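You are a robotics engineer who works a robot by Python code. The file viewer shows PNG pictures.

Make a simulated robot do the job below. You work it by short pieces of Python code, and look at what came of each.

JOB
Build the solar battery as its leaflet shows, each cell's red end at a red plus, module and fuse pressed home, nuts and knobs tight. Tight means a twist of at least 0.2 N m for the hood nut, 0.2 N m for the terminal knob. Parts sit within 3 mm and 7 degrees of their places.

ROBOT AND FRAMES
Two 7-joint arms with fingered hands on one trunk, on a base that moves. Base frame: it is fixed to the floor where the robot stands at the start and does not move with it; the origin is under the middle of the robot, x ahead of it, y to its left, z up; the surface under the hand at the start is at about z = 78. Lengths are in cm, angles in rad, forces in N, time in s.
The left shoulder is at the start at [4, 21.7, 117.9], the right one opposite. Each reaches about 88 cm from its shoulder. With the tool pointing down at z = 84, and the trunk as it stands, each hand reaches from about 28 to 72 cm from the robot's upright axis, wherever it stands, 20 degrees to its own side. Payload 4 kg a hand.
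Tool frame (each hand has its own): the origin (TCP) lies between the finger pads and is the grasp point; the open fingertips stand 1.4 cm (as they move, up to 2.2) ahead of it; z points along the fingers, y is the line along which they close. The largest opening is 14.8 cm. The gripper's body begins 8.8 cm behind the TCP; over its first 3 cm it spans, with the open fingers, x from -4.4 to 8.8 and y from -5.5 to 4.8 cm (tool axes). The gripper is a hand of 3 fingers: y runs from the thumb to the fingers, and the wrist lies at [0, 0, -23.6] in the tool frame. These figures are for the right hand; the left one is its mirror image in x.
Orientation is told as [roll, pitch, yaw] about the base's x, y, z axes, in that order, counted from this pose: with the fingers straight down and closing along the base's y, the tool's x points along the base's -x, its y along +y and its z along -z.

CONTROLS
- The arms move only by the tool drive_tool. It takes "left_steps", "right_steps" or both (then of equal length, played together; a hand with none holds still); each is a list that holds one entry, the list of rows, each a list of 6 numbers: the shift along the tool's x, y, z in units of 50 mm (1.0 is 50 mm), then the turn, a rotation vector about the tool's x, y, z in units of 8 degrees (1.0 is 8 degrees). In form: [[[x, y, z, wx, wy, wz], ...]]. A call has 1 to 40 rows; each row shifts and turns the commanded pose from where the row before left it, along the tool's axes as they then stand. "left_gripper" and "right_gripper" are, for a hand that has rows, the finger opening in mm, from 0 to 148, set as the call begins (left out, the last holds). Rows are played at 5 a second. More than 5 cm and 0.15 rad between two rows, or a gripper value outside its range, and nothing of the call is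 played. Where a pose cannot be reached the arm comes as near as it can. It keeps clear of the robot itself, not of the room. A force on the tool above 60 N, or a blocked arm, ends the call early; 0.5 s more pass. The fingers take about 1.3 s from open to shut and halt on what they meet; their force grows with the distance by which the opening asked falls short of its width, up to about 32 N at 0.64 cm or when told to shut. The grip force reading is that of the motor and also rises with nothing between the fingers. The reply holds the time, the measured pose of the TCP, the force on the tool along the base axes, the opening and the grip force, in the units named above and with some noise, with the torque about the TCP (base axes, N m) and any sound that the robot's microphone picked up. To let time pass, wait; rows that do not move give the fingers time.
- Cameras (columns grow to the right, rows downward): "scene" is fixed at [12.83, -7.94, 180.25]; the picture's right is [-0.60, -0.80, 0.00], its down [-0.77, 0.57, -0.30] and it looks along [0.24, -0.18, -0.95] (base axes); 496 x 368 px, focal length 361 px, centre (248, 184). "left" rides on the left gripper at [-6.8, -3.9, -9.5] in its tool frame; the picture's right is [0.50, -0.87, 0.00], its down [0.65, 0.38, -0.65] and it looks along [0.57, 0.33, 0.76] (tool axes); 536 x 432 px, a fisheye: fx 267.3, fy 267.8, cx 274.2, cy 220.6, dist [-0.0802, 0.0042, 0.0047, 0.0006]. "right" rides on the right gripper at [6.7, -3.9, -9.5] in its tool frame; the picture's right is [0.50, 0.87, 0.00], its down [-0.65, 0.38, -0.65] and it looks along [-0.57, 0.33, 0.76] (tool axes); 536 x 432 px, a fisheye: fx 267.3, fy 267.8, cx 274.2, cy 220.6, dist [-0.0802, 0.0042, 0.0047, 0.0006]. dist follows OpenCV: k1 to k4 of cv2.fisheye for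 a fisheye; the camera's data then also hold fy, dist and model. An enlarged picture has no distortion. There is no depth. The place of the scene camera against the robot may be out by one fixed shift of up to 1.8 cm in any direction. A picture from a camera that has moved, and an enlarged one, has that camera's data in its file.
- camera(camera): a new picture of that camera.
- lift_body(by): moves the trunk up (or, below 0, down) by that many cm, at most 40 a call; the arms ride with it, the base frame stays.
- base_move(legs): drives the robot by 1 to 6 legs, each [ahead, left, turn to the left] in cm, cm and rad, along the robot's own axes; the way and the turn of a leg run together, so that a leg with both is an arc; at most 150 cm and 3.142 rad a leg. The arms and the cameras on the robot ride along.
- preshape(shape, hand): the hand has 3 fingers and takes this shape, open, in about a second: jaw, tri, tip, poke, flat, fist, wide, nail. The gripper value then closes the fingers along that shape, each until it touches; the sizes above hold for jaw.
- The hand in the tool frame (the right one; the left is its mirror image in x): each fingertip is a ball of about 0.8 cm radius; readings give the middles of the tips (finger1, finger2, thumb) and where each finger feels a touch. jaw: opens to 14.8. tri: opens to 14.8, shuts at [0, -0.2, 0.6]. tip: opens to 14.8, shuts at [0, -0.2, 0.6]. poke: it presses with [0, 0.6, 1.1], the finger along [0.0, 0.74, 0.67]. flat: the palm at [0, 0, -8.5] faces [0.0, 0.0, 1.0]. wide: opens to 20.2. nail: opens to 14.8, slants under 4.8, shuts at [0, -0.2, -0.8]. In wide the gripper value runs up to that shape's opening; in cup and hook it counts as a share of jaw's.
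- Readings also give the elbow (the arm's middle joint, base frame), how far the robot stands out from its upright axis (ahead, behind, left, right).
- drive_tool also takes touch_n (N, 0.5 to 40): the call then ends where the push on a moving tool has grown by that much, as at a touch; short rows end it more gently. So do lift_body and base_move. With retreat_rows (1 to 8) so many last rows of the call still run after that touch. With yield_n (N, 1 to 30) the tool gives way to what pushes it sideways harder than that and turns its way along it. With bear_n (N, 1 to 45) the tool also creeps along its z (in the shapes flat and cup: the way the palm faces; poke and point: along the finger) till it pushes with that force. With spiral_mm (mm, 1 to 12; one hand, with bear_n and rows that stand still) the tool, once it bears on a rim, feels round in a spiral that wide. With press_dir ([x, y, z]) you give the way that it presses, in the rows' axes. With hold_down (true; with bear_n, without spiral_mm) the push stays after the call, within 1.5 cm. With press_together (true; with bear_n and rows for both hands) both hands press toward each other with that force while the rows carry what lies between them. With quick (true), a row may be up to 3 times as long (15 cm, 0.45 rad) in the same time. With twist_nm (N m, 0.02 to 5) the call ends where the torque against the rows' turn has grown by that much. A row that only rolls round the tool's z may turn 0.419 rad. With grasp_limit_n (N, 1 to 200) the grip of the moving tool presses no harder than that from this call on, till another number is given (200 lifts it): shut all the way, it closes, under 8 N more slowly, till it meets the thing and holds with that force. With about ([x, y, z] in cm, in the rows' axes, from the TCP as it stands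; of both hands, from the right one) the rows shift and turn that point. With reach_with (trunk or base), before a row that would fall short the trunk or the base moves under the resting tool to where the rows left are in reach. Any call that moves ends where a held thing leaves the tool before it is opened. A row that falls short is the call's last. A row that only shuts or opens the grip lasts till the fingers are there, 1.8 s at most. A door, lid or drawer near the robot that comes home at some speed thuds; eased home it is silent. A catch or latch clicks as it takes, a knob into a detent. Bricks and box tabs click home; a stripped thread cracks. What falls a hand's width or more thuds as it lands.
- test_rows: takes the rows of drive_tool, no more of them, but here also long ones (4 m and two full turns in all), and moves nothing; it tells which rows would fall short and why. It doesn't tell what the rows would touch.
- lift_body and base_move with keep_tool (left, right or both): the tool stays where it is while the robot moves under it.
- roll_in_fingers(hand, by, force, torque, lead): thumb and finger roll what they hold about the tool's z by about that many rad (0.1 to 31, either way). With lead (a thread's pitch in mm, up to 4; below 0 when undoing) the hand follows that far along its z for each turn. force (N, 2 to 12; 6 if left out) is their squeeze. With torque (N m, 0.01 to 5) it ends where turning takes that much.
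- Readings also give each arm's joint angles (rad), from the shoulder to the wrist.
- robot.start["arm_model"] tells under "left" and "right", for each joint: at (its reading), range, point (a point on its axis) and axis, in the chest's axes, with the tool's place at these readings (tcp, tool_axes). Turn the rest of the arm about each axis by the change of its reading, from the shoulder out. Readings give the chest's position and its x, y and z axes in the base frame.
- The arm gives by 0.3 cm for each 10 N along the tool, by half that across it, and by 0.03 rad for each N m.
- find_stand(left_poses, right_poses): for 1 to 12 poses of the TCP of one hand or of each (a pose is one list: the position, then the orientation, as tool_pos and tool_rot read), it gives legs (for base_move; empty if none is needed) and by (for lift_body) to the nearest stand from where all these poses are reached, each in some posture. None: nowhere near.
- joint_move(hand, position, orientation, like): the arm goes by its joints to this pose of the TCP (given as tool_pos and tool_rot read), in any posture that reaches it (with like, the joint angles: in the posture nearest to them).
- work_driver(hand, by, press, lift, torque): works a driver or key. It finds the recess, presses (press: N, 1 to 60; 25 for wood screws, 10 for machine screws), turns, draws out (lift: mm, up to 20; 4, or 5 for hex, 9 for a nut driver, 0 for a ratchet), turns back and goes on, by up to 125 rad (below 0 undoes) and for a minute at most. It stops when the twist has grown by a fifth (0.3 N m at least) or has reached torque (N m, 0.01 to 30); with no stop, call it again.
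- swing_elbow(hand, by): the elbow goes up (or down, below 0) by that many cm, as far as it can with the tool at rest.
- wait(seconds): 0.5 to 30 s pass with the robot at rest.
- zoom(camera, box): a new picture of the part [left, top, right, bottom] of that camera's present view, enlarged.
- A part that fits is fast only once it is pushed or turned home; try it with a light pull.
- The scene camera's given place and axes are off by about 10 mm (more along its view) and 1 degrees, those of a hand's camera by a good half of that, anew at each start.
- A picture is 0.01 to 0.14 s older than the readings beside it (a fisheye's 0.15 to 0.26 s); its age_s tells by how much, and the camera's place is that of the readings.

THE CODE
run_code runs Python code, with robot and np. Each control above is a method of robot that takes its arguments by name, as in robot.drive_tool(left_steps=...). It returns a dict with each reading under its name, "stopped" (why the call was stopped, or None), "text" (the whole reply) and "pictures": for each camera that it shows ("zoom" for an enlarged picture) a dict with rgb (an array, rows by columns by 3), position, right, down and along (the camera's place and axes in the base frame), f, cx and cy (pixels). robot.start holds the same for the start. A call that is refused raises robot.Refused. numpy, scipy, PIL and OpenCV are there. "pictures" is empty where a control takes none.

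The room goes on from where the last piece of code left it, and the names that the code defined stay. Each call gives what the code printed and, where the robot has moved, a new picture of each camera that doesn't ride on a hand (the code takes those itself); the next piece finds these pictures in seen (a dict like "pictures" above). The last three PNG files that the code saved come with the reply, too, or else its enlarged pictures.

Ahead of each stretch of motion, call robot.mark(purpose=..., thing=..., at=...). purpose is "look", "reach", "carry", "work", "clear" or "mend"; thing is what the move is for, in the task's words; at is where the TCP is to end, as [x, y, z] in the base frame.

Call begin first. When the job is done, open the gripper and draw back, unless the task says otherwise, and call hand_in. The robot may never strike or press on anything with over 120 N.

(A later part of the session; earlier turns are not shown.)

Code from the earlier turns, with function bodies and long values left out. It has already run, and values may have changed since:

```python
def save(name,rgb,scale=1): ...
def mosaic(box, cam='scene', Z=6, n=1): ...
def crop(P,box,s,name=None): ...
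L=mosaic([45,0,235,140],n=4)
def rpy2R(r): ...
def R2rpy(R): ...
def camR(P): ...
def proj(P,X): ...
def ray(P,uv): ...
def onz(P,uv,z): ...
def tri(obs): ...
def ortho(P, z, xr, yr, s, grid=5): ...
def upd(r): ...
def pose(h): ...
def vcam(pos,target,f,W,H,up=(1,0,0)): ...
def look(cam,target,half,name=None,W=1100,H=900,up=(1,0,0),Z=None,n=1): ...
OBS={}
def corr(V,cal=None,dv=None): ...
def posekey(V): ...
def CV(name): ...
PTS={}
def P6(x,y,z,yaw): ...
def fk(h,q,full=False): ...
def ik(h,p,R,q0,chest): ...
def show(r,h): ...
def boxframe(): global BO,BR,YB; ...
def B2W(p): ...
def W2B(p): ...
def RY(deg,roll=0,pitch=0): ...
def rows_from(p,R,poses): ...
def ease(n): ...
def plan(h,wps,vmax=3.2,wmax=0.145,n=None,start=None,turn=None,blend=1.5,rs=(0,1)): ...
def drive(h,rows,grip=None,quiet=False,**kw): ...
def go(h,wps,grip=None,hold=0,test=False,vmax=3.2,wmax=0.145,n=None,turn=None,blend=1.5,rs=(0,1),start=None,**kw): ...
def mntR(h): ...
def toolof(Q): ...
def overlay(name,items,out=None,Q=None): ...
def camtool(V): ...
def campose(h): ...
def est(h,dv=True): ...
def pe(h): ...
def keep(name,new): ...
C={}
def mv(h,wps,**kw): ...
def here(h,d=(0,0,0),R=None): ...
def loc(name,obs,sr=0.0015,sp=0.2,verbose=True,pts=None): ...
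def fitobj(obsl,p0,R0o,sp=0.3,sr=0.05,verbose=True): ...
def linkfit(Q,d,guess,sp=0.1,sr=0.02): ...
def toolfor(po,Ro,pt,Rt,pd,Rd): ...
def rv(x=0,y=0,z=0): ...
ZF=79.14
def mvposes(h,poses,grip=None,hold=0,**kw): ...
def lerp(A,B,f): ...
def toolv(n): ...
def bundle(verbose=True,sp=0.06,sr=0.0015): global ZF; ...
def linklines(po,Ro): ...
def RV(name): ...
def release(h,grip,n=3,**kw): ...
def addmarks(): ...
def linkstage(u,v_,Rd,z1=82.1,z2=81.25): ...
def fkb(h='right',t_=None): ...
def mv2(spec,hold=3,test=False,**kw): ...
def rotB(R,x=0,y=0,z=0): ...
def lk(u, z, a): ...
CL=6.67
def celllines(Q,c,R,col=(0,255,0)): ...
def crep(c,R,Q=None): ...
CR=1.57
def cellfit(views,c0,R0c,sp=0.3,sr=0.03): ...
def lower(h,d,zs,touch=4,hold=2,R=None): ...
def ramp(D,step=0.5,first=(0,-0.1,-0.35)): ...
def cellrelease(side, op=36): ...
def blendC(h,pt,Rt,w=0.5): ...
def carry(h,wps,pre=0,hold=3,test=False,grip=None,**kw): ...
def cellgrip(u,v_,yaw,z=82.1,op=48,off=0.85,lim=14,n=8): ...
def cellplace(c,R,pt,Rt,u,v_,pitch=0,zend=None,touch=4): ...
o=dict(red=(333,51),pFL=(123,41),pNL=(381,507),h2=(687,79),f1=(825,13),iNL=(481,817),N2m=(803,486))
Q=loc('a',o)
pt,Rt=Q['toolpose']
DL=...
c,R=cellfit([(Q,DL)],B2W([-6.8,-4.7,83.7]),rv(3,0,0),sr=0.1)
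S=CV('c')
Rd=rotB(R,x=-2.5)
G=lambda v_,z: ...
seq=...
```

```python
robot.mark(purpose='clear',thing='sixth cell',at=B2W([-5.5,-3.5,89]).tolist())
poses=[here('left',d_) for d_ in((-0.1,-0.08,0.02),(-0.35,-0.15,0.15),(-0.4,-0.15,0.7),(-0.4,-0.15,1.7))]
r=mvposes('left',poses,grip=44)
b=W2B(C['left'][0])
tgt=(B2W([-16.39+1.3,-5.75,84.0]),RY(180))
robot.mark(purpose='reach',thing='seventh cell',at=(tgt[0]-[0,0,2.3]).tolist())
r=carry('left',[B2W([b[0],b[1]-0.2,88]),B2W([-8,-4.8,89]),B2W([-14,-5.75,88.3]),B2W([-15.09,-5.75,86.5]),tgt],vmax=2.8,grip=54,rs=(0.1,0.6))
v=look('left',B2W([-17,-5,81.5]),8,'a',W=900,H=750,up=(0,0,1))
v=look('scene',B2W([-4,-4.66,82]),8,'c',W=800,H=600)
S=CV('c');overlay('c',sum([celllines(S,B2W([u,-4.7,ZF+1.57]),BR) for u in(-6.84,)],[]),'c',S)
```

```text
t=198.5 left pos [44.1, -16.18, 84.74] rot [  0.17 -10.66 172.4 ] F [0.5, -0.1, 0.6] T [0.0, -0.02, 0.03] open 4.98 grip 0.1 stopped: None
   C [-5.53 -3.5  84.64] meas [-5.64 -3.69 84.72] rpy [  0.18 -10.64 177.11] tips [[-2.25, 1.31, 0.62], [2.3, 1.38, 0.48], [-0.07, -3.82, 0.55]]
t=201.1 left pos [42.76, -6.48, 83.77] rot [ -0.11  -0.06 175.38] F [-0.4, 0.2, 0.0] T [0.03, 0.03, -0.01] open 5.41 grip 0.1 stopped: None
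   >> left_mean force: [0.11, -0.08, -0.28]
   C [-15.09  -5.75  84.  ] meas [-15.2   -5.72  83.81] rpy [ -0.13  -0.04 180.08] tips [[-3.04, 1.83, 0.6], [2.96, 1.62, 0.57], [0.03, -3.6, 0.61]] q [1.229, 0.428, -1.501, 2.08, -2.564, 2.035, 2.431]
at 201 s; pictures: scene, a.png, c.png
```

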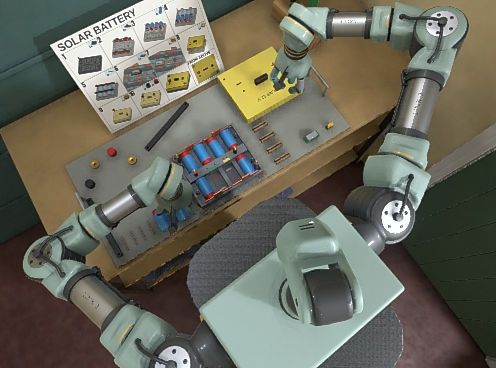

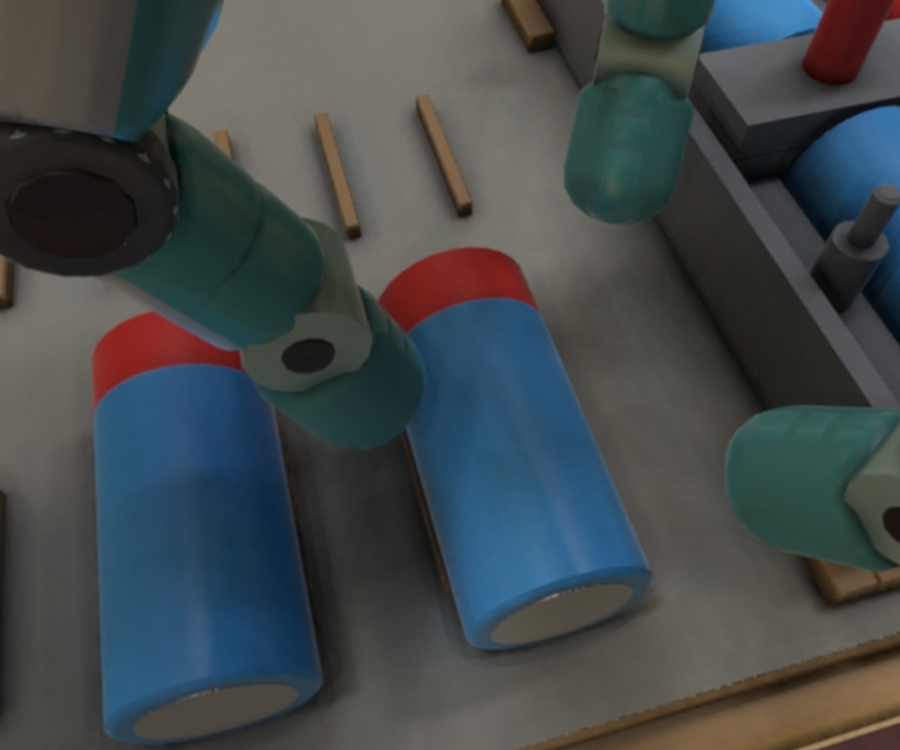

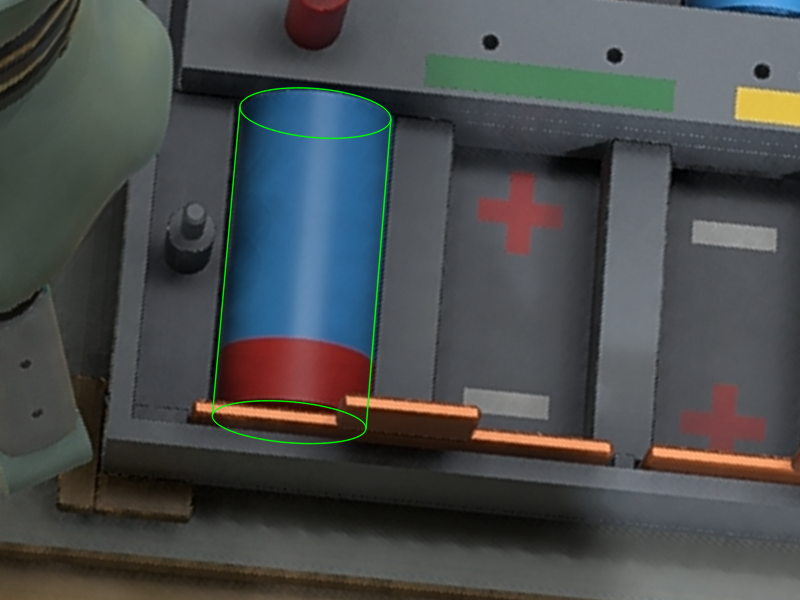

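```python
Q=loc('a',dict(n4g=(562,614),n3g=(217,711),pNL=(887,195),spNL=(750,126),spFL=(701,53)));pt,Rt=Q['toolpose']
blendC('left',pt,Rt)
r=cellgrip(-16.39,-5.75,180,z=81.65,op=None,off=1.3,lim=14)
tgt=(B2W([-2.28+1.6,-4.72,85.8]),RY(180))
robot.mark(purpose='carry',thing='seventh cell',at=B2W([-0.7,-4.72,82.4]).tolist())
if not r['stopped'] and r['left_finger_force']>10:
    r=carry('left',[B2W([-15.1,-5.75,86.3]),B2W([-12,-5.3,88.8]),B2W([-3,-4.72,88.8]),B2W([-0.68,-4.72,87.8]),tgt],vmax=2.6,blend=1.2)
    v=look('left',B2W([-2.28,-4.7,83]),7.5,'a',W=1100,H=950,up=(0,0,1))
    v=look('scene',B2W([-2,-4.66,83]),8,'c',W=800,H=600)
```

```text
loc a d [ 0.068 -0.352  0.099] [0.012 0.047 0.01 ] res {'n4g': [-0.2, -0.7], 'n3g': [-0.3, -0.3], 'pNL': [5.2, -1.5], 'spNL': [-0.0, 0.6], 'spFL': [-3.8, 2.5]} 
  tool box [-14.85  -5.63  83.92] rpy [ -0.16  -0.07 180.05]
   chain now [-14.97  -5.69  83.96]
t=203.0 left pos [42.72, -6.41, 81.72] rot [ -0.11  -0.06 175.38] F [0.2, 0.4, 0.6] T [0.02, -0.02, -0.02] open 5.45 grip 0.0 stopped: None
   >> left_touch: [-, -, [0.03, -2.78, 0.9]]
   C [-15.09  -5.75  81.65] meas [-15.23  -5.8   81.67] rpy [ -0.1   -0.09 180.12] tips [[-3.04, 1.83, 0.6], [2.96, 1.62, 0.57], [0.03, -3.6, 0.61]] q [1.189, 0.431, -1.522, 2.058, -2.595, 2.002, 2.429]
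t=206.1 left pos [42.63, -6.46, 81.74] rot [  0.     0.06 175.38] F [0.2, -2.9, 2.5] T [0.0, -0.02, -0.03] open 2.78 grip 14.1 stopped: None
   >> left_mean force: [-0.23, -0.72, 0.89]
   >> left_touch: [-, -, [0.04, -3.09, 0.67]]
   >> right_mean force: [-0.03, 0.02, 0.19]
   C [-15.09  -5.75  81.65] meas [-15.19  -5.86  81.72] rpy [  0.01  -0.01 180.08] tips [[-0.59, 0.64, 0.47], [0.59, 0.59, 0.52], [0.03, -3.6, 0.61]]
t=209.2 left pos [42.46, -20.81, 85.93] rot [  0.17   0.23 175.27] F [0.1, 0.1, -1.4] T [0.02, 0.01, 0.01] open 2.78 grip 13.8 stopped: None
   >> left_mean force: [0.27, -0.09, -1.58]
   >> left_touch: [-, -, [-0.04, -2.95, 0.81]]
   C [-0.68 -4.72 85.8 ] meas [-0.85 -4.82 85.84] rpy [  0.11   0.17 180.05] tips [[-0.52, 0.48, 0.54], [0.51, 0.57, 0.48], [0.03, -3.6, 0.61]] q [1.278, 0.033, -1.503, 1.796, -2.56, 2.08, 2.513]
at 209 s; pictures: scene, a.png, c.png
```

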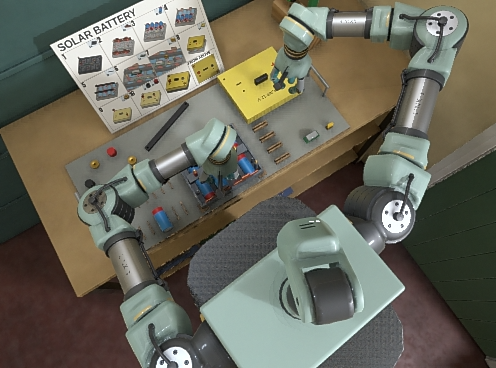

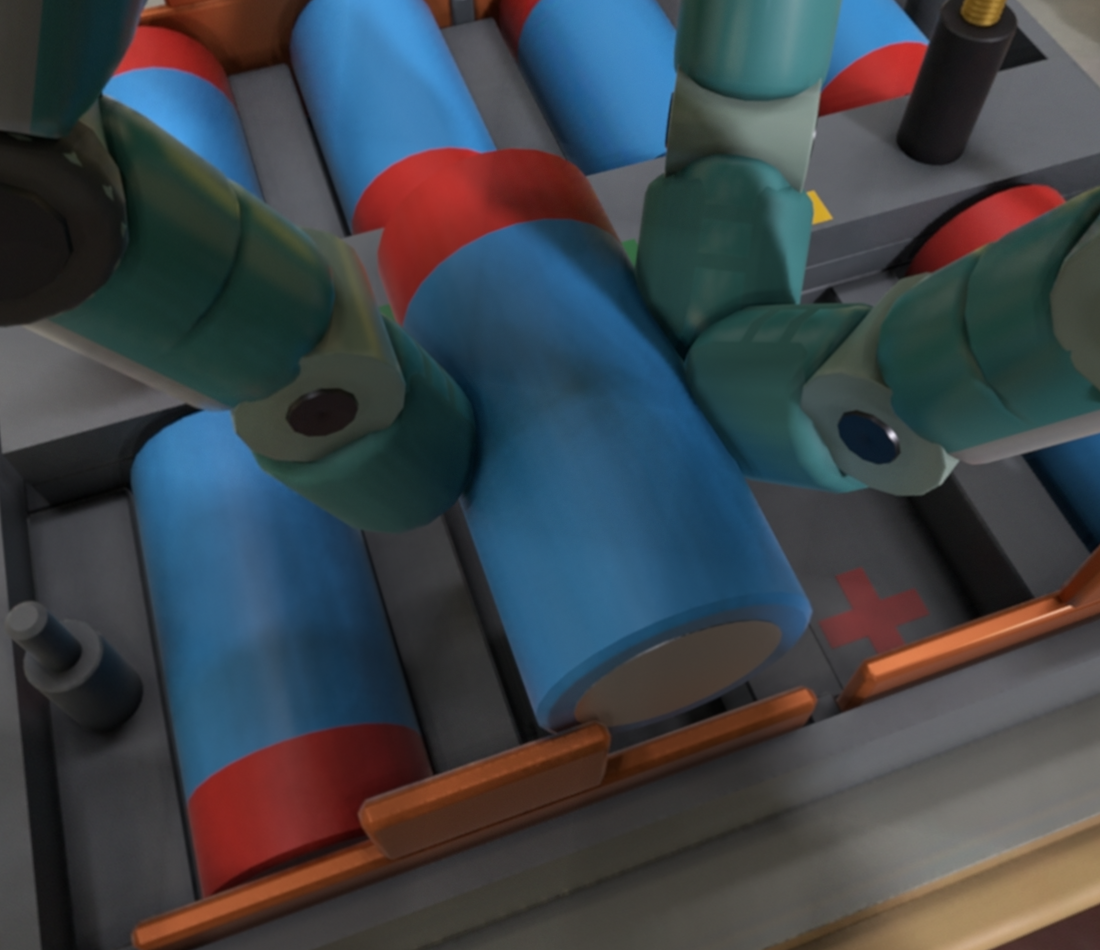

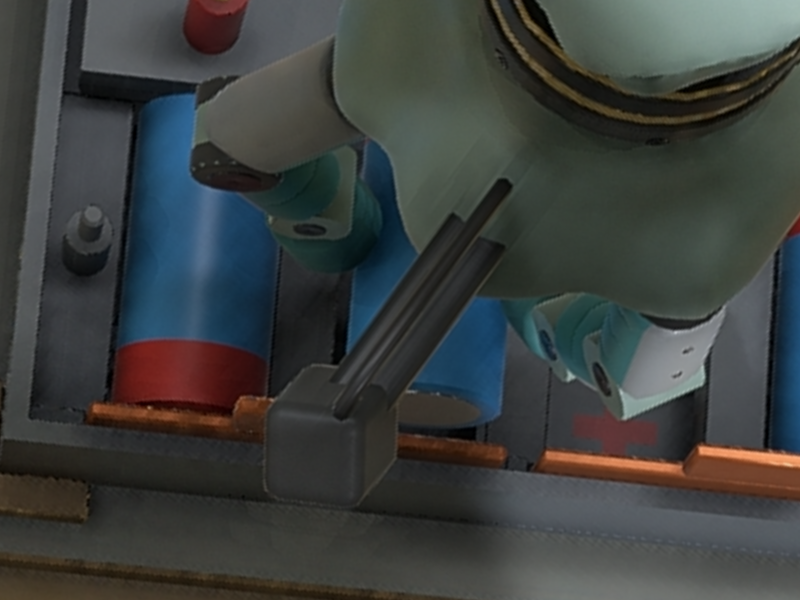

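```python
o=dict(pNL=(25,619),N3p=(875,615),yNR=(832,217))
Q=loc('a',o);pt,Rt=Q['toolpose'];S=CV('c')
DL=dict(discM=(678,673),sil=[(470,530),(500,615),(530,695),(600,205),(640,290),(760,510),(795,580)],rimP=[(530,150),(385,240)])
c,R=cellfit([(Q,DL),(S,dict(discM=(422,409),sil=[(505,330),(502,390),(350,310)]))],B2W([-2.3,-4.7,84.6]),BR,sr=0.1);crep(c,R,Q)
print('link',W2B(onz(Q,[(143,928),(805,693)],82.62)))
for s_ in(1,-1): print(W2B(c+s_*R[:,1]*CL/2-R[:,2]*CR),W2B(c+s_*R[:,1]*CL/2+R[:,2]*CR))
```

```text
loc a d [ 0.018 -0.138  0.204] [ 0.018 -0.021 -0.072] res {'pNL': [0.2, -0.8], 'N3p': [-2.2, 1.4], 'yNR': [2.0, -0.7]} 
  tool box [-0.69 -4.79 86.  ] rpy [  0.03   0.13 180.02]
cell res [-0.    0.   -0.01  0.02 -0.04  0.01 -0.01 -0.02  0.02 -0.01  0.01 -0.03  0.    0.01 -0.01 -0.01]
cell at [-2.38 -4.87 84.62] yaw -0.12 pitch(far end up) 0.05 in tool [-0.08 -1.69  1.38]
link [[-8.74  -8.315 82.62 ]
 [-0.488 -8.352 82.62 ]]
[-2.369 -1.531 83.048] [-2.369 -1.534 86.188]
[-2.384 -8.201 83.042] [-2.384 -8.204 86.182]
at 209 s; pictures: none, as the robot has not moved
```

```python
C['left']=(pt,Rt)
r=lower('left',(0.1,0.15),ramp(3.68),touch=4.5)
v=look('scene',B2W([-2,-4.66,82]),8,'c',W=800,H=600)
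```

```text
t=212.3 left pos [42.58, -20.99, 82.44] rot [  0.06   0.23 175.27] F [-0.3, -0.4, -2.0] T [-0.04, 0.01, -0.01] open 2.78 grip 14.2 stopped: stopped in row 13 (left hand): the force on the tool changed by as much as was asked; the commanded pose now lies on the row's line, as far along as the tool got
   >> left_mean force: [-0.37, -0.42, 1.59]
   >> left_touch: [-, -, [-0.03, -2.95, 0.78]]
   >> right_mean force: [0.64, -0.9, -0.17]
   C [-0.66 -4.66 82.38] meas [-0.66 -4.66 82.38] rpy [  0.03   0.2  180.04] tips [[-0.52, 0.48, 0.54], [0.51, 0.57, 0.48], [0.03, -3.6, 0.61]]
at 212 s; pictures: scene, c.png
```

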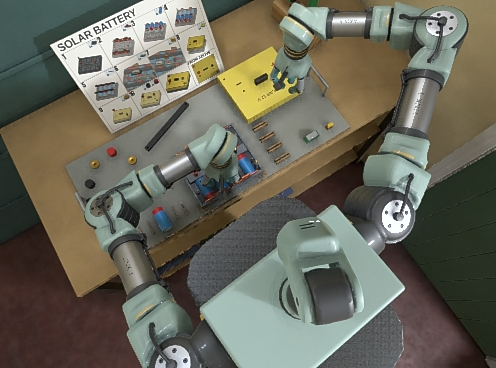

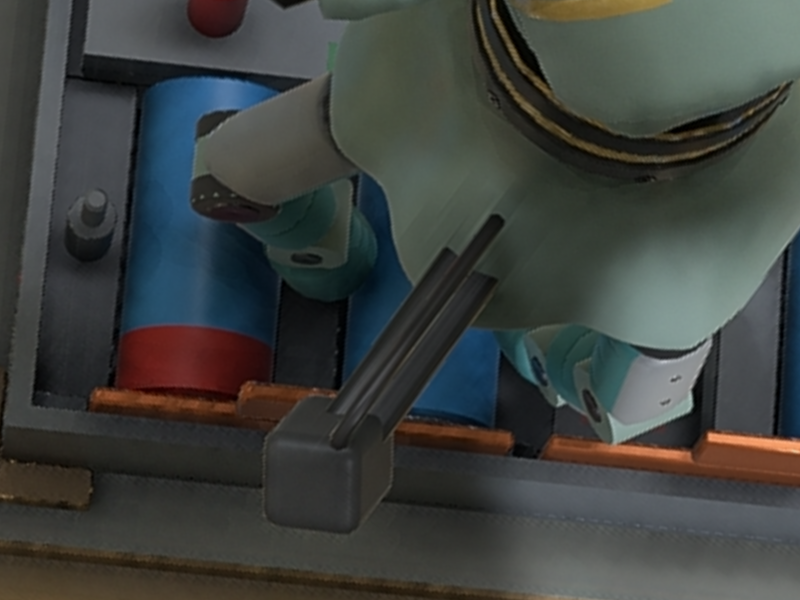

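```python
robot.mark(purpose='clear',thing='seventh cell',at=B2W([-0.8,-4.7,88]).tolist())
poses=[here('left',d_) for d_ in((0,0,0.02),(-0.1,0,0.2),(-0.15,0,0.8),(-0.15,0,1.9))]
r=mvposes('left',poses,grip=33)
b=W2B(C['left'][0])
tgt=(B2W([-21.85+1.3,-5.75,84.0]),RY(180))
robot.mark(purpose='reach',thing='eighth cell',at=(tgt[0]-[0,0,2.3]).tolist())
r=carry('left',[B2W([b[0],b[1]-0.2,87.8]),B2W([-5,-5.2,89]),B2W([-18,-5.75,88.3]),B2W([-20.55,-5.75,86.5]),tgt],vmax=3.2,grip=54)
v=look('left',B2W([-21,-5,81.5]),8,'a',W=900,H=750,up=(0,0,1))
```

```text
t=214.3 left pos [42.69, -20.91, 84.24] rot [  0.17   0.23 175.27] F [0.0, 0.8, 0.4] T [-0.02, 0.01, 0.01] open 3.38 grip 0.0 stopped: None
   C [-0.81 -4.66 84.28] meas [-0.76 -4.68 84.15] rpy [  0.13   0.19 180.05] tips [[-2.11, 1.18, 0.6], [1.99, 1.15, 0.52], [0.09, -2.53, 0.58]]
t=217.4 left pos [43.03, -1.12, 83.98] rot [  0.06  -0.06 175.15] F [-0.1, -0.3, -0.4] T [0.0, 0.0, 0.01] open 5.41 grip 0.1 stopped: None
   >> left_mean force: [0.04, -0.05, 0.06]
   C [-20.55  -5.75  84.  ] meas [-20.72  -5.88  83.99] rpy [  0.11  -0.04 179.93] tips [[-3.03, 1.79, 0.6], [2.95, 1.71, 0.56], [-0.03, -3.51, 0.59]] q [1.23, 0.592, -1.492, 2.143, -2.529, 1.986, 2.361]
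at 217 s; pictures: scene, a.png
```

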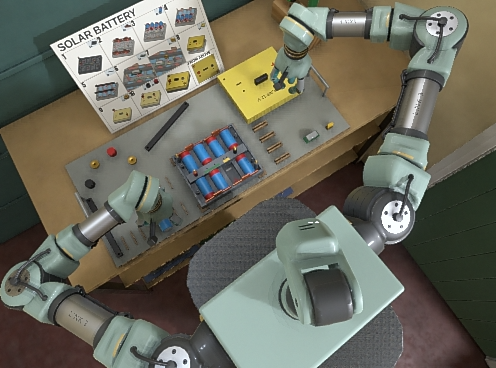

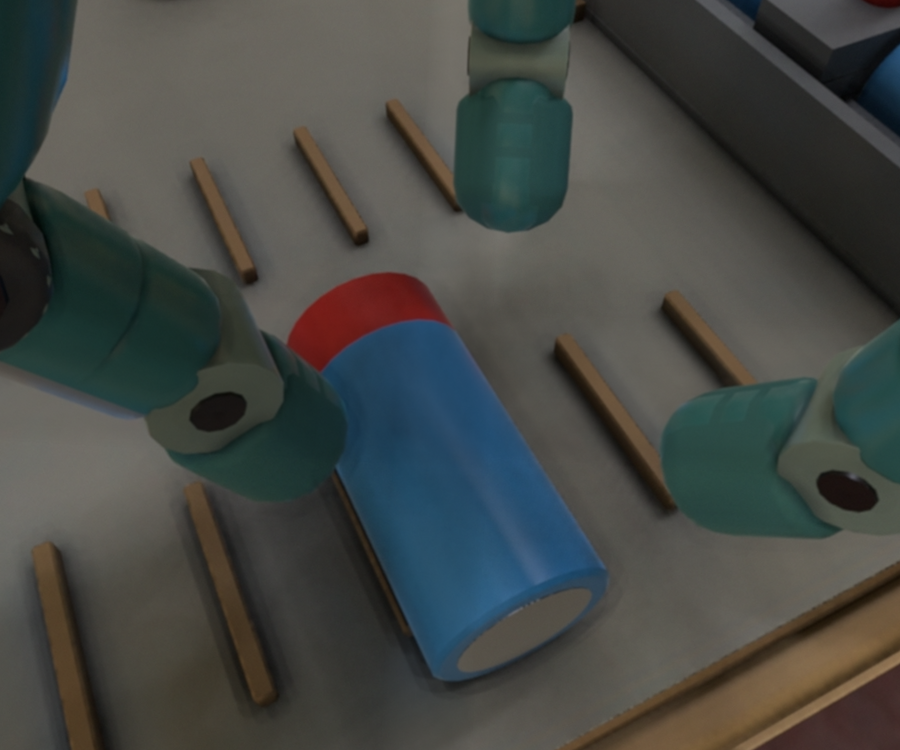

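```python
Q=loc('a',dict(n3g=(524,631),spNL=(834,49)));pt,Rt=Q['toolpose']
blendC('left',pt,Rt)
r=cellgrip(-21.85,-5.75,180,z=81.7,op=None,off=1.3,lim=14)
tgt=(B2W([2.28-1.6,-4.72,86.0]),RY(0))
robot.mark(purpose='carry',thing='eighth cell',at=B2W([0.7,-4.72,82.4]).tolist())
if not r['stopped'] and r['left_finger_force']>10:
    r=carry('left',[B2W([-20.55,-5.75,87]),B2W([-16,-5.5,90.8]),B2W([-2,-4.72,90.8]),B2W([0.68,-4.72,89.3]),tgt],turn=-np.pi,rs=(0.12,0.86))
    v=look('left',B2W([2.28,-4.7,83]),7.5,'a',W=1100,H=950,up=(0,0,1))
    v=look('scene',B2W([2,-4.66,83]),8,'c',W=800,H=600)
```

```text
loc a d [ 0.126 -0.425 -0.03 ] [ 0.    -0.004 -0.042] res {'n3g': [-0.5, -0.7], 'spNL': [0.6, 0.4]} 
  tool box [-20.37  -5.72  83.97] rpy [  0.16  -0.01 179.93]
   chain now [-20.46  -5.73  83.98]
t=219.3 left pos [43.21, -0.88, 81.82] rot [  0.11   0.   175.33] F [-1.1, -0.7, -0.7] T [0.0, -0.01, 0.0] open 5.41 grip 0.2 stopped: None
   C [-20.55  -5.75  81.7 ] meas [-20.8   -5.85  81.74] rpy [  0.12  -0.   179.99] tips [[-3.03, 1.79, 0.6], [2.95, 1.71, 0.56], [-0.03, -3.51, 0.59]] q [1.187, 0.59, -1.511, 2.117, -2.564, 1.95, 2.358]
t=222.0 left pos [43.13, -0.99, 81.86] rot [  0.34   0.11 175.15] F [-0.7, -4.3, 0.5] T [-0.06, 0.02, 0.03] open 2.62 grip 13.9 stopped: None
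   >> left_mean force: [-0.46, -1.18, 0.99]
   >> left_touch: [-, -, [0.03, -2.97, 0.83]]
   >> right_mean force: [-0.11, 0.12, -0.06]
   C [-20.55  -5.75  81.7 ] meas [-20.67  -5.83  81.75] rpy [  0.24   0.1  179.92] tips [[-0.45, 0.59, 0.56], [0.58, 0.59, 0.55], [0.0, -3.36, 0.59]]
t=228.5 left pos [42.38, -22.24, 86.12] rot [-0.17 -0.11 -4.64] F [-0.3, -0.6, -1.0] T [0.0, 0.02, -0.01] open 2.62 grip 13.7 stopped: None
   >> left_mean force: [-0.13, -0.07, -1.59]
   >> left_touch: [-, -, [-0.03, -3.05, 0.81]]
   C [ 0.68 -4.72 86.  ] meas [ 0.65 -4.7  86.09] rpy [-0.21 -0.09  0.12] tips [[-0.38, 0.48, 0.63], [0.73, 0.52, 0.64], [0.0, -3.36, 0.59]] q [1.607, -0.042, -1.862, 1.759, -2.037, 1.511, -0.297]
at 228 s; pictures: scene, a.png, c.png
```

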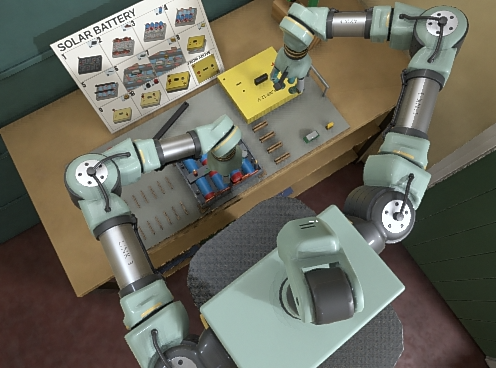

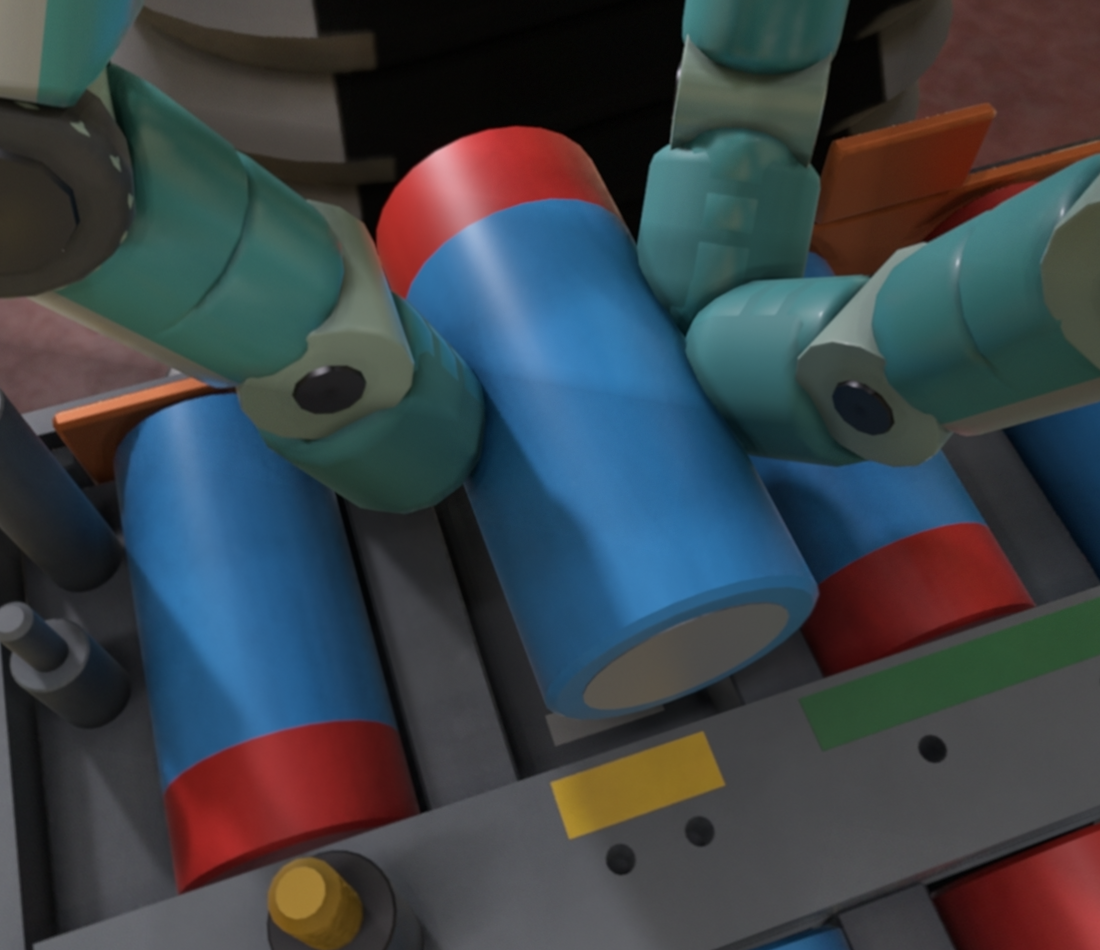

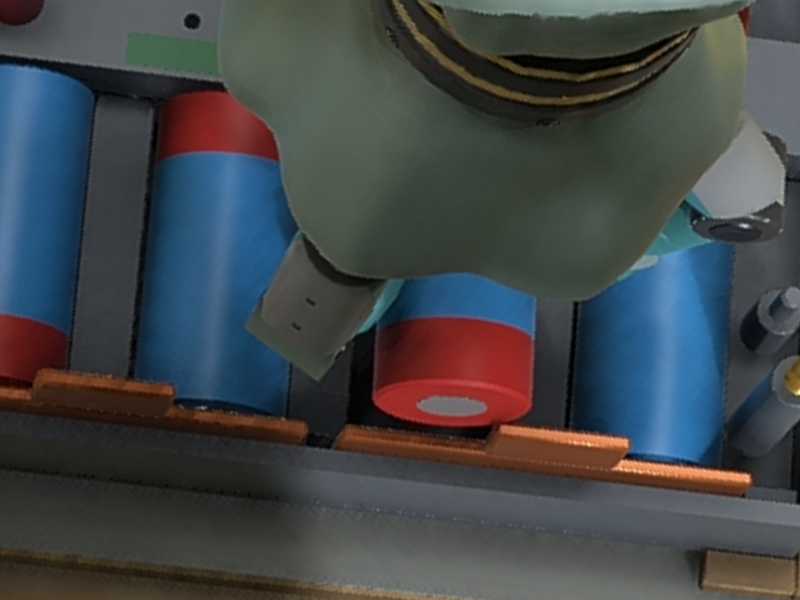

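```python
keep('a','l10')
o=dict(pNR=(13,621),blk=(300,892),f2=(620,859),f1=(699,831),h2=(932,748),yFL=(725,785),grFR=(823,749));OBS['l10']=o
Q=loc('l10',o);pt,Rt=Q['toolpose'];S=CV('c')
DL=dict(discP=(687,656),sil=[(475,510),(510,610),(540,680),(600,178),(635,245),(760,475),(800,555)],rimM=[(515,126),(440,148),(385,205)])
c,R=cellfit([(Q,DL),(S,dict(discM=(451,405),sil=[(535,310),(533,380),(376,350)]))],B2W([2.3,-4.7,84.6]),BR,sr=0.1);crep(c,R,Q)
print('link',W2B(onz(S,[(346,429),(748,479)],82.62)))
for s_ in(1,-1): print(W2B(c+s_*R[:,1]*CL/2-R[:,2]*CR),W2B(c+s_*R[:,1]*CL/2+R[:,2]*CR))
```

```text
loc l10 d [-0.069  0.299  0.112] [0.008 0.007 0.023] res {'pNR': [-0.6, 0.5], 'blk': [0.8, 0.1], 'f2': [-0.1, -0.4], 'f1': [0.3, -0.7], 'h2': [0.5, -0.7], 'yFL': [1.2, -0.1], 'grFR': [-1.7, 1.0]} 
  tool box [ 0.42 -4.77 86.19] rpy [-0.25 -0.06  0.17]
cell res [ 0.    0.03 -0.01  0.01 -0.    0.02 -0.   -0.01 -0.02  0.    0.    0.    0.01  0.02 -0.    0.03 -0.02]
cell at [ 2.11 -4.77 84.73] yaw 1.78 pitch(far end up) -0.90 in tool [ 0.01 -1.68  1.46]
link [[ 0.409 -8.27  82.62 ]
 [ 8.762 -8.338 82.62 ]]
[ 2.003 -1.465 83.113] [ 2.003 -1.416 86.252]
[ 2.211 -8.131 83.217] [ 2.21  -8.082 86.357]
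at 228 s; pictures: none, as the robot has not moved
```

```python
r=cellplace(c,R,pt,Rt,2.27,-4.70,pitch=-0.9,touch=4.5)
v=look('scene',B2W([2,-4.66,82]),8,'c',W=800,H=600)
```

```text
t=231.2 left pos [42.44, -22.59, 82.48] rot [-0.11 -0.06 -6.25] F [1.5, -0.2, 2.1] T [0.01, -0.05, 0.0] open 2.62 grip 14.3 stopped: None
   >> left_mean force: [0.18, 0.08, 0.52]
   >> left_touch: [-, -, [-0.03, -2.98, 0.79]]
   >> right_mean force: [0.08, -0.15, 0.16]
   C [ 0.58 -4.64 82.37] meas [ 0.77 -4.68 82.4 ] rpy [-0.11 -0.06 -1.49] tips [[-0.38, 0.48, 0.63], [0.73, 0.52, 0.64], [0.0, -3.36, 0.59]]
at 231 s; pictures: scene, c.png
```

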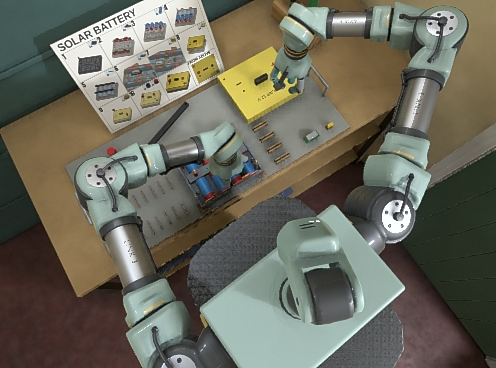

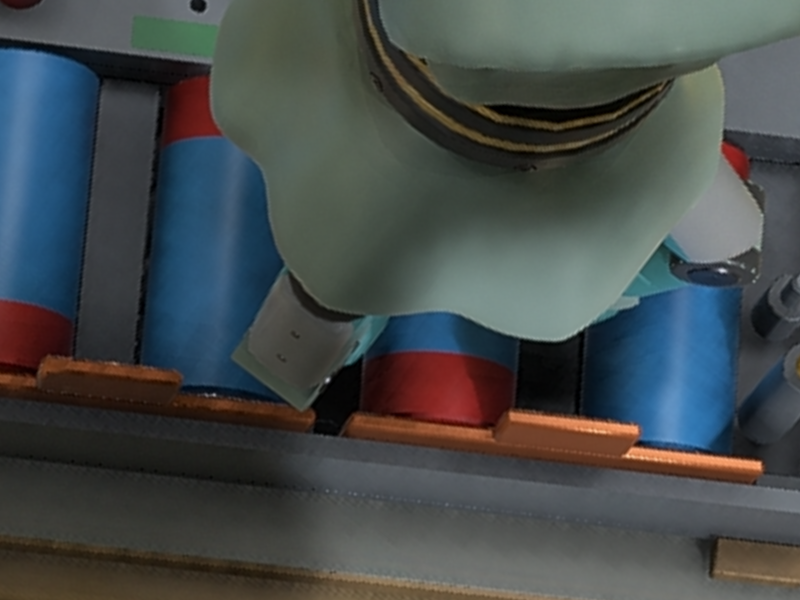

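```python
Lc=dict(L);Lc['cam']='scene';Lc=corr(Lc)
for a,b_ in(((487,286),(428,412)),((538,429),(522,563)),((648,223),(615,317))):
    X,e=tri([(CV('rleaf'),a),(Lc,b_)]);print('leaflet',W2B(X),e)
v=look('scene',B2W([-6.6,20,80]),13,'sb2',W=1200,H=700)
v=look('scene',B2W([-33,4,80]),13,'sb1',W=1000,H=1100)
```

```text
leaflet [-11.041  35.75   93.529] [0.011941120544053833, 0.011941120544052603]
leaflet [-10.799  31.393  86.036] [0.006388622037768184, 0.006388622037767992]
leaflet [-1.09  35.718 93.596] [0.008650150141014551, 0.00865015014103021]
at 231 s; pictures: sb2.png, sb1.png
```

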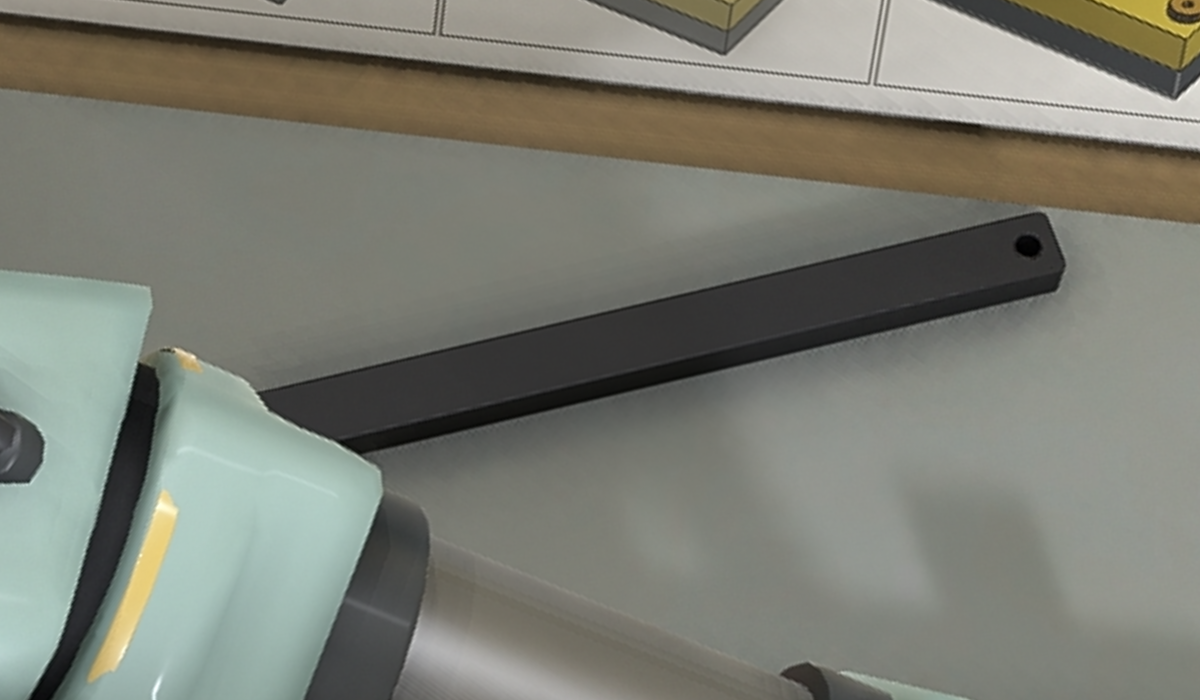

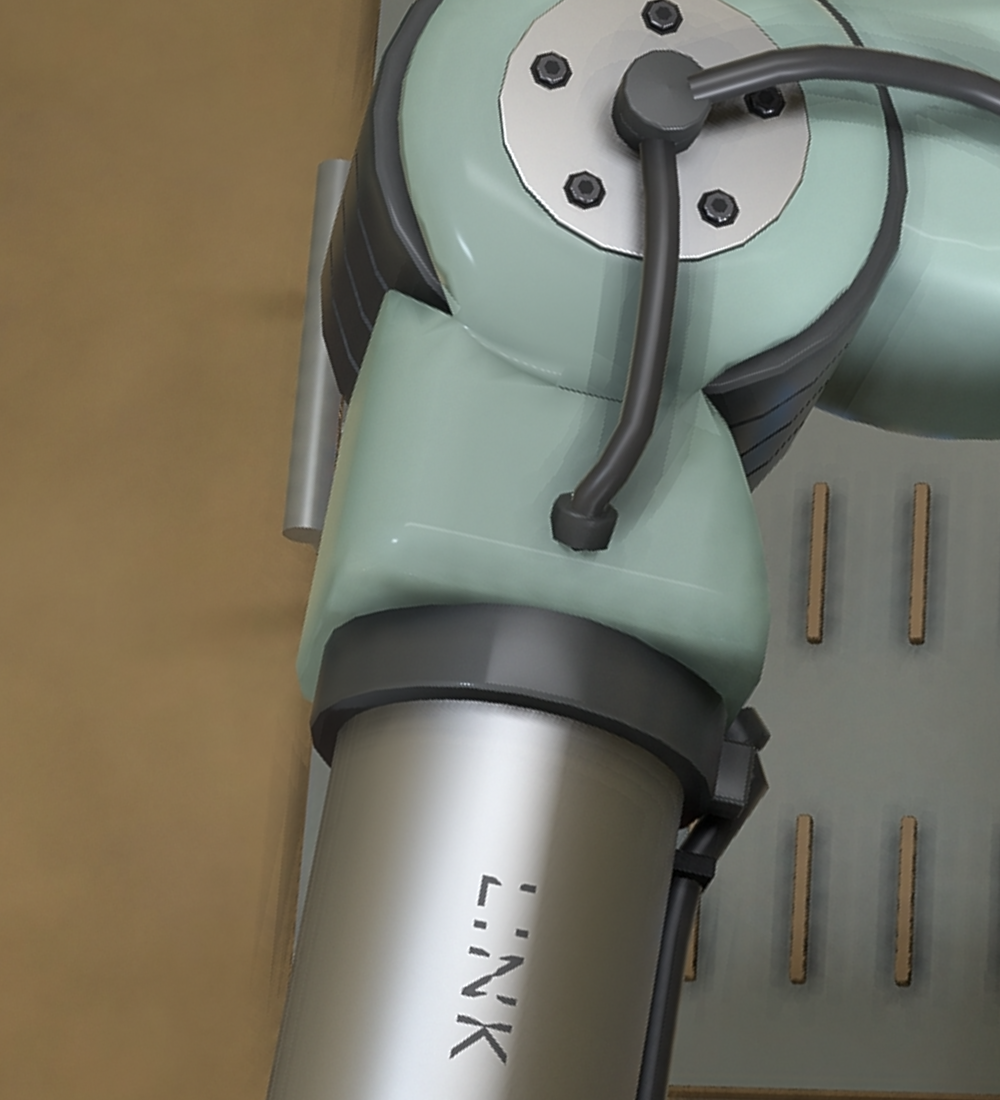

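```python
import inspect
print(C)
print(PTS.keys())
r=robot.camera(camera='scene')
from PIL import Image
im=Image.fromarray(r['pictures']['scene']['rgb']).resize((1488,1104),Image.LANCZOS); im.save('scene_now.png')
```

```text
{'right': (array([ 50.859, -50.507,  93.   ]), array([[ 0.083,  0.997,  0.   ],
       [ 0.997, -0.083,  0.   ],
       [ 0.   ,  0.   , -1.   ]])), 'left': (array([ 42.522, -22.301,  82.373]), array([[-0.994,  0.111,  0.001],
       [ 0.111,  0.994, -0.005],
       [-0.001, -0.005, -1.   ]]))}
dict_keys(['h1', 'h2', 'f1', 'f2', 'gFL', 'red', 'gNR', 'pFL', 'pNL', 'cNL', 'cNR', 'F1p', 'N2p', 'N4p', 'N1p', 'N3p', 'F2m', 'N3m', 'N2m', 'grNL', 'grNR', 'grFR', 'yNR', 'yFL', 'spFL', 'spNL', 'bNLo', 'bNRo', 'cFL', 'modFL', 'modFR', 'modNR', 'modNL', 'pcbNL', 'pcbFL', 'fuFL', 'fuFR', 'L1a', 'L1b', 'L2b', 'L3b', 'L2tb', 'blk', 'pFR', 'pNR', 'cFR', 'F3p', 'F4m', 'N4m', 'rF1l', 'rF1r', 'rF2l', 'rF2r', 'rF3l', 'rF3r', 'rN1l', 'rN1r', 'rN3l', 'rN3r', 'iFR', 'iNR', 'iNL', 'spFR', 'spNR', 'hdNL', 'hdNLb', 'L1ta', 'L1tb', 'L2a', 'L2ta', 'L3a', 'L3ta', 'L3tb', 'L4a', 'iFL', 'L4b', 'L4ta', 'L4tb', 'pcbFR', 'pcbNR', 'N1m', 'bar2L', 'cn4', 'cn3', 'cn2', 'cf4', 'nutA', 'cn1', 'barN', 'barF', 'F1m', 'F2p', 'F3m', 'F4p', 'cn1n', 'cn2n', 'f1r', 'f1g', 'n1r', 'n1g', 'f2r', 'f2g', 'n2r', 'n2g', 'f3r', 'f3g', 'n3r', 'n3g', 'f4r', 'f4g', 'n4r', 'n4g'])
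at 231 s; pictures: scene_now.png
```

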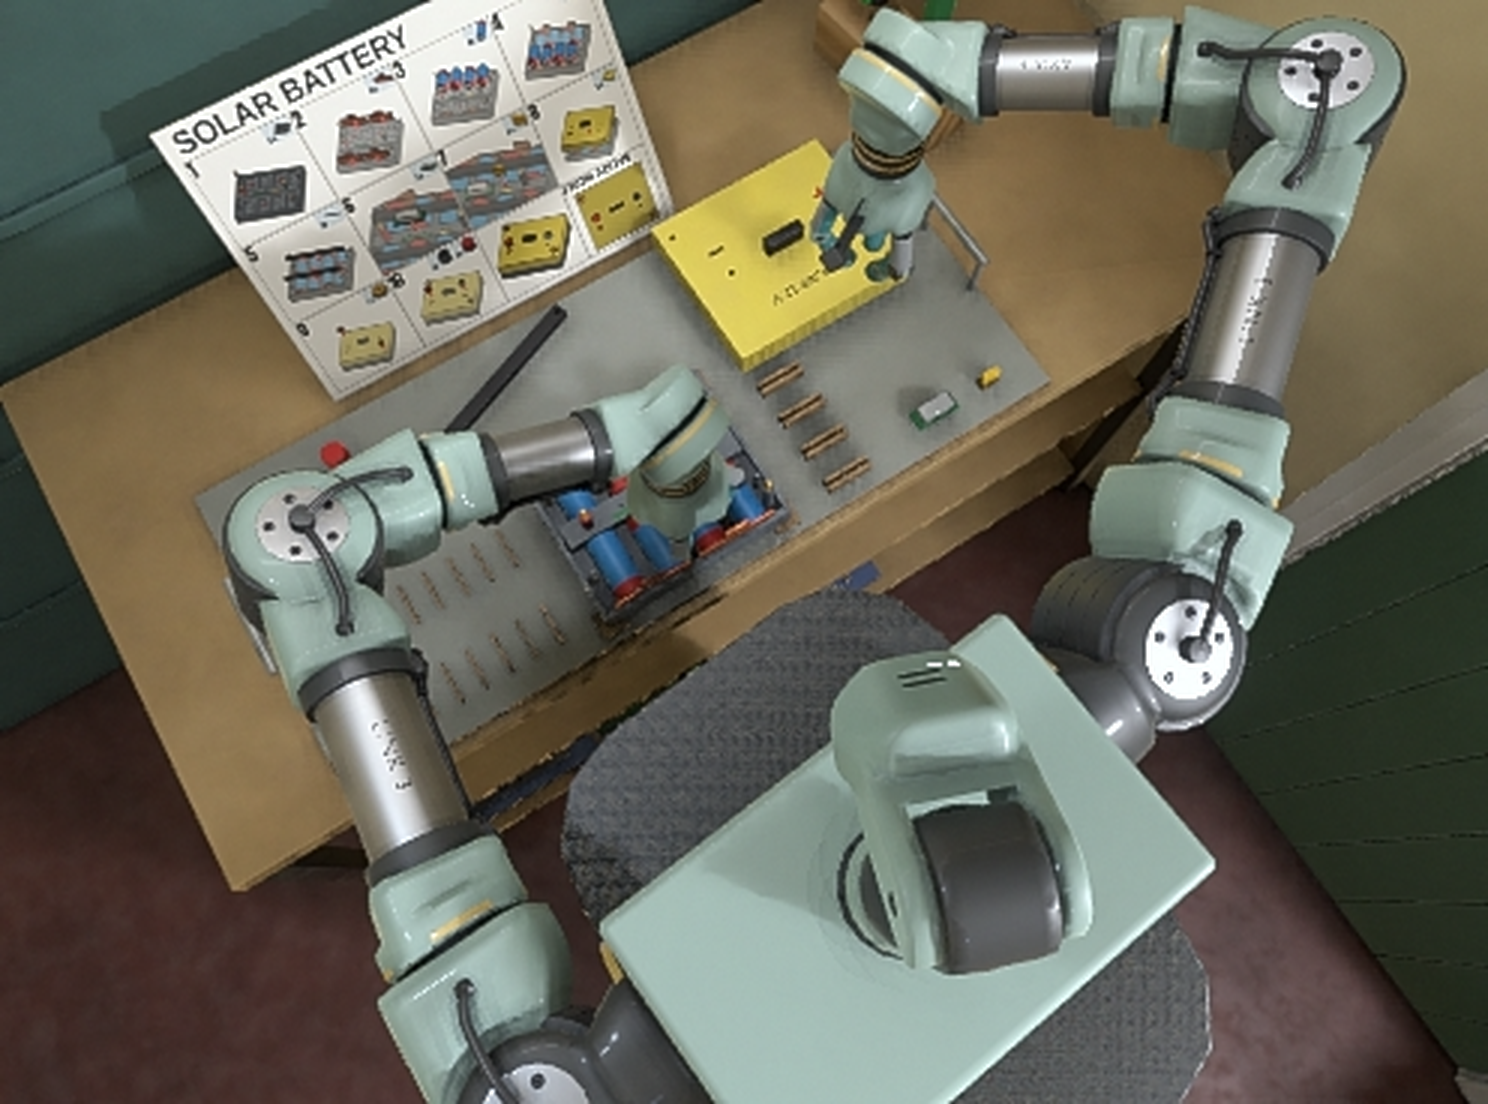

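```python
def zs(box,name,scale=3):
    r=robot.zoom(camera='scene',box=box); p=r['pictures']['zoom']
    im=Image.fromarray(p['rgb']); print(im.size)
    im=im.resize((int(im.size[0]*scale),int(im.size[1]*scale)),Image.LANCZOS); im.save(name+'.png'); return p
_=zs([80,62,160,122],'lf5',2.5)
_=zs([115,35,195,95],'lf67',2.5)
_=zs([155,20,235,95],'lf8',2.5)
```

```text
(496, 368)
(496, 368)
(496, 368)
at 231 s; pictures: lf5.png, lf67.png, lf8.png
```

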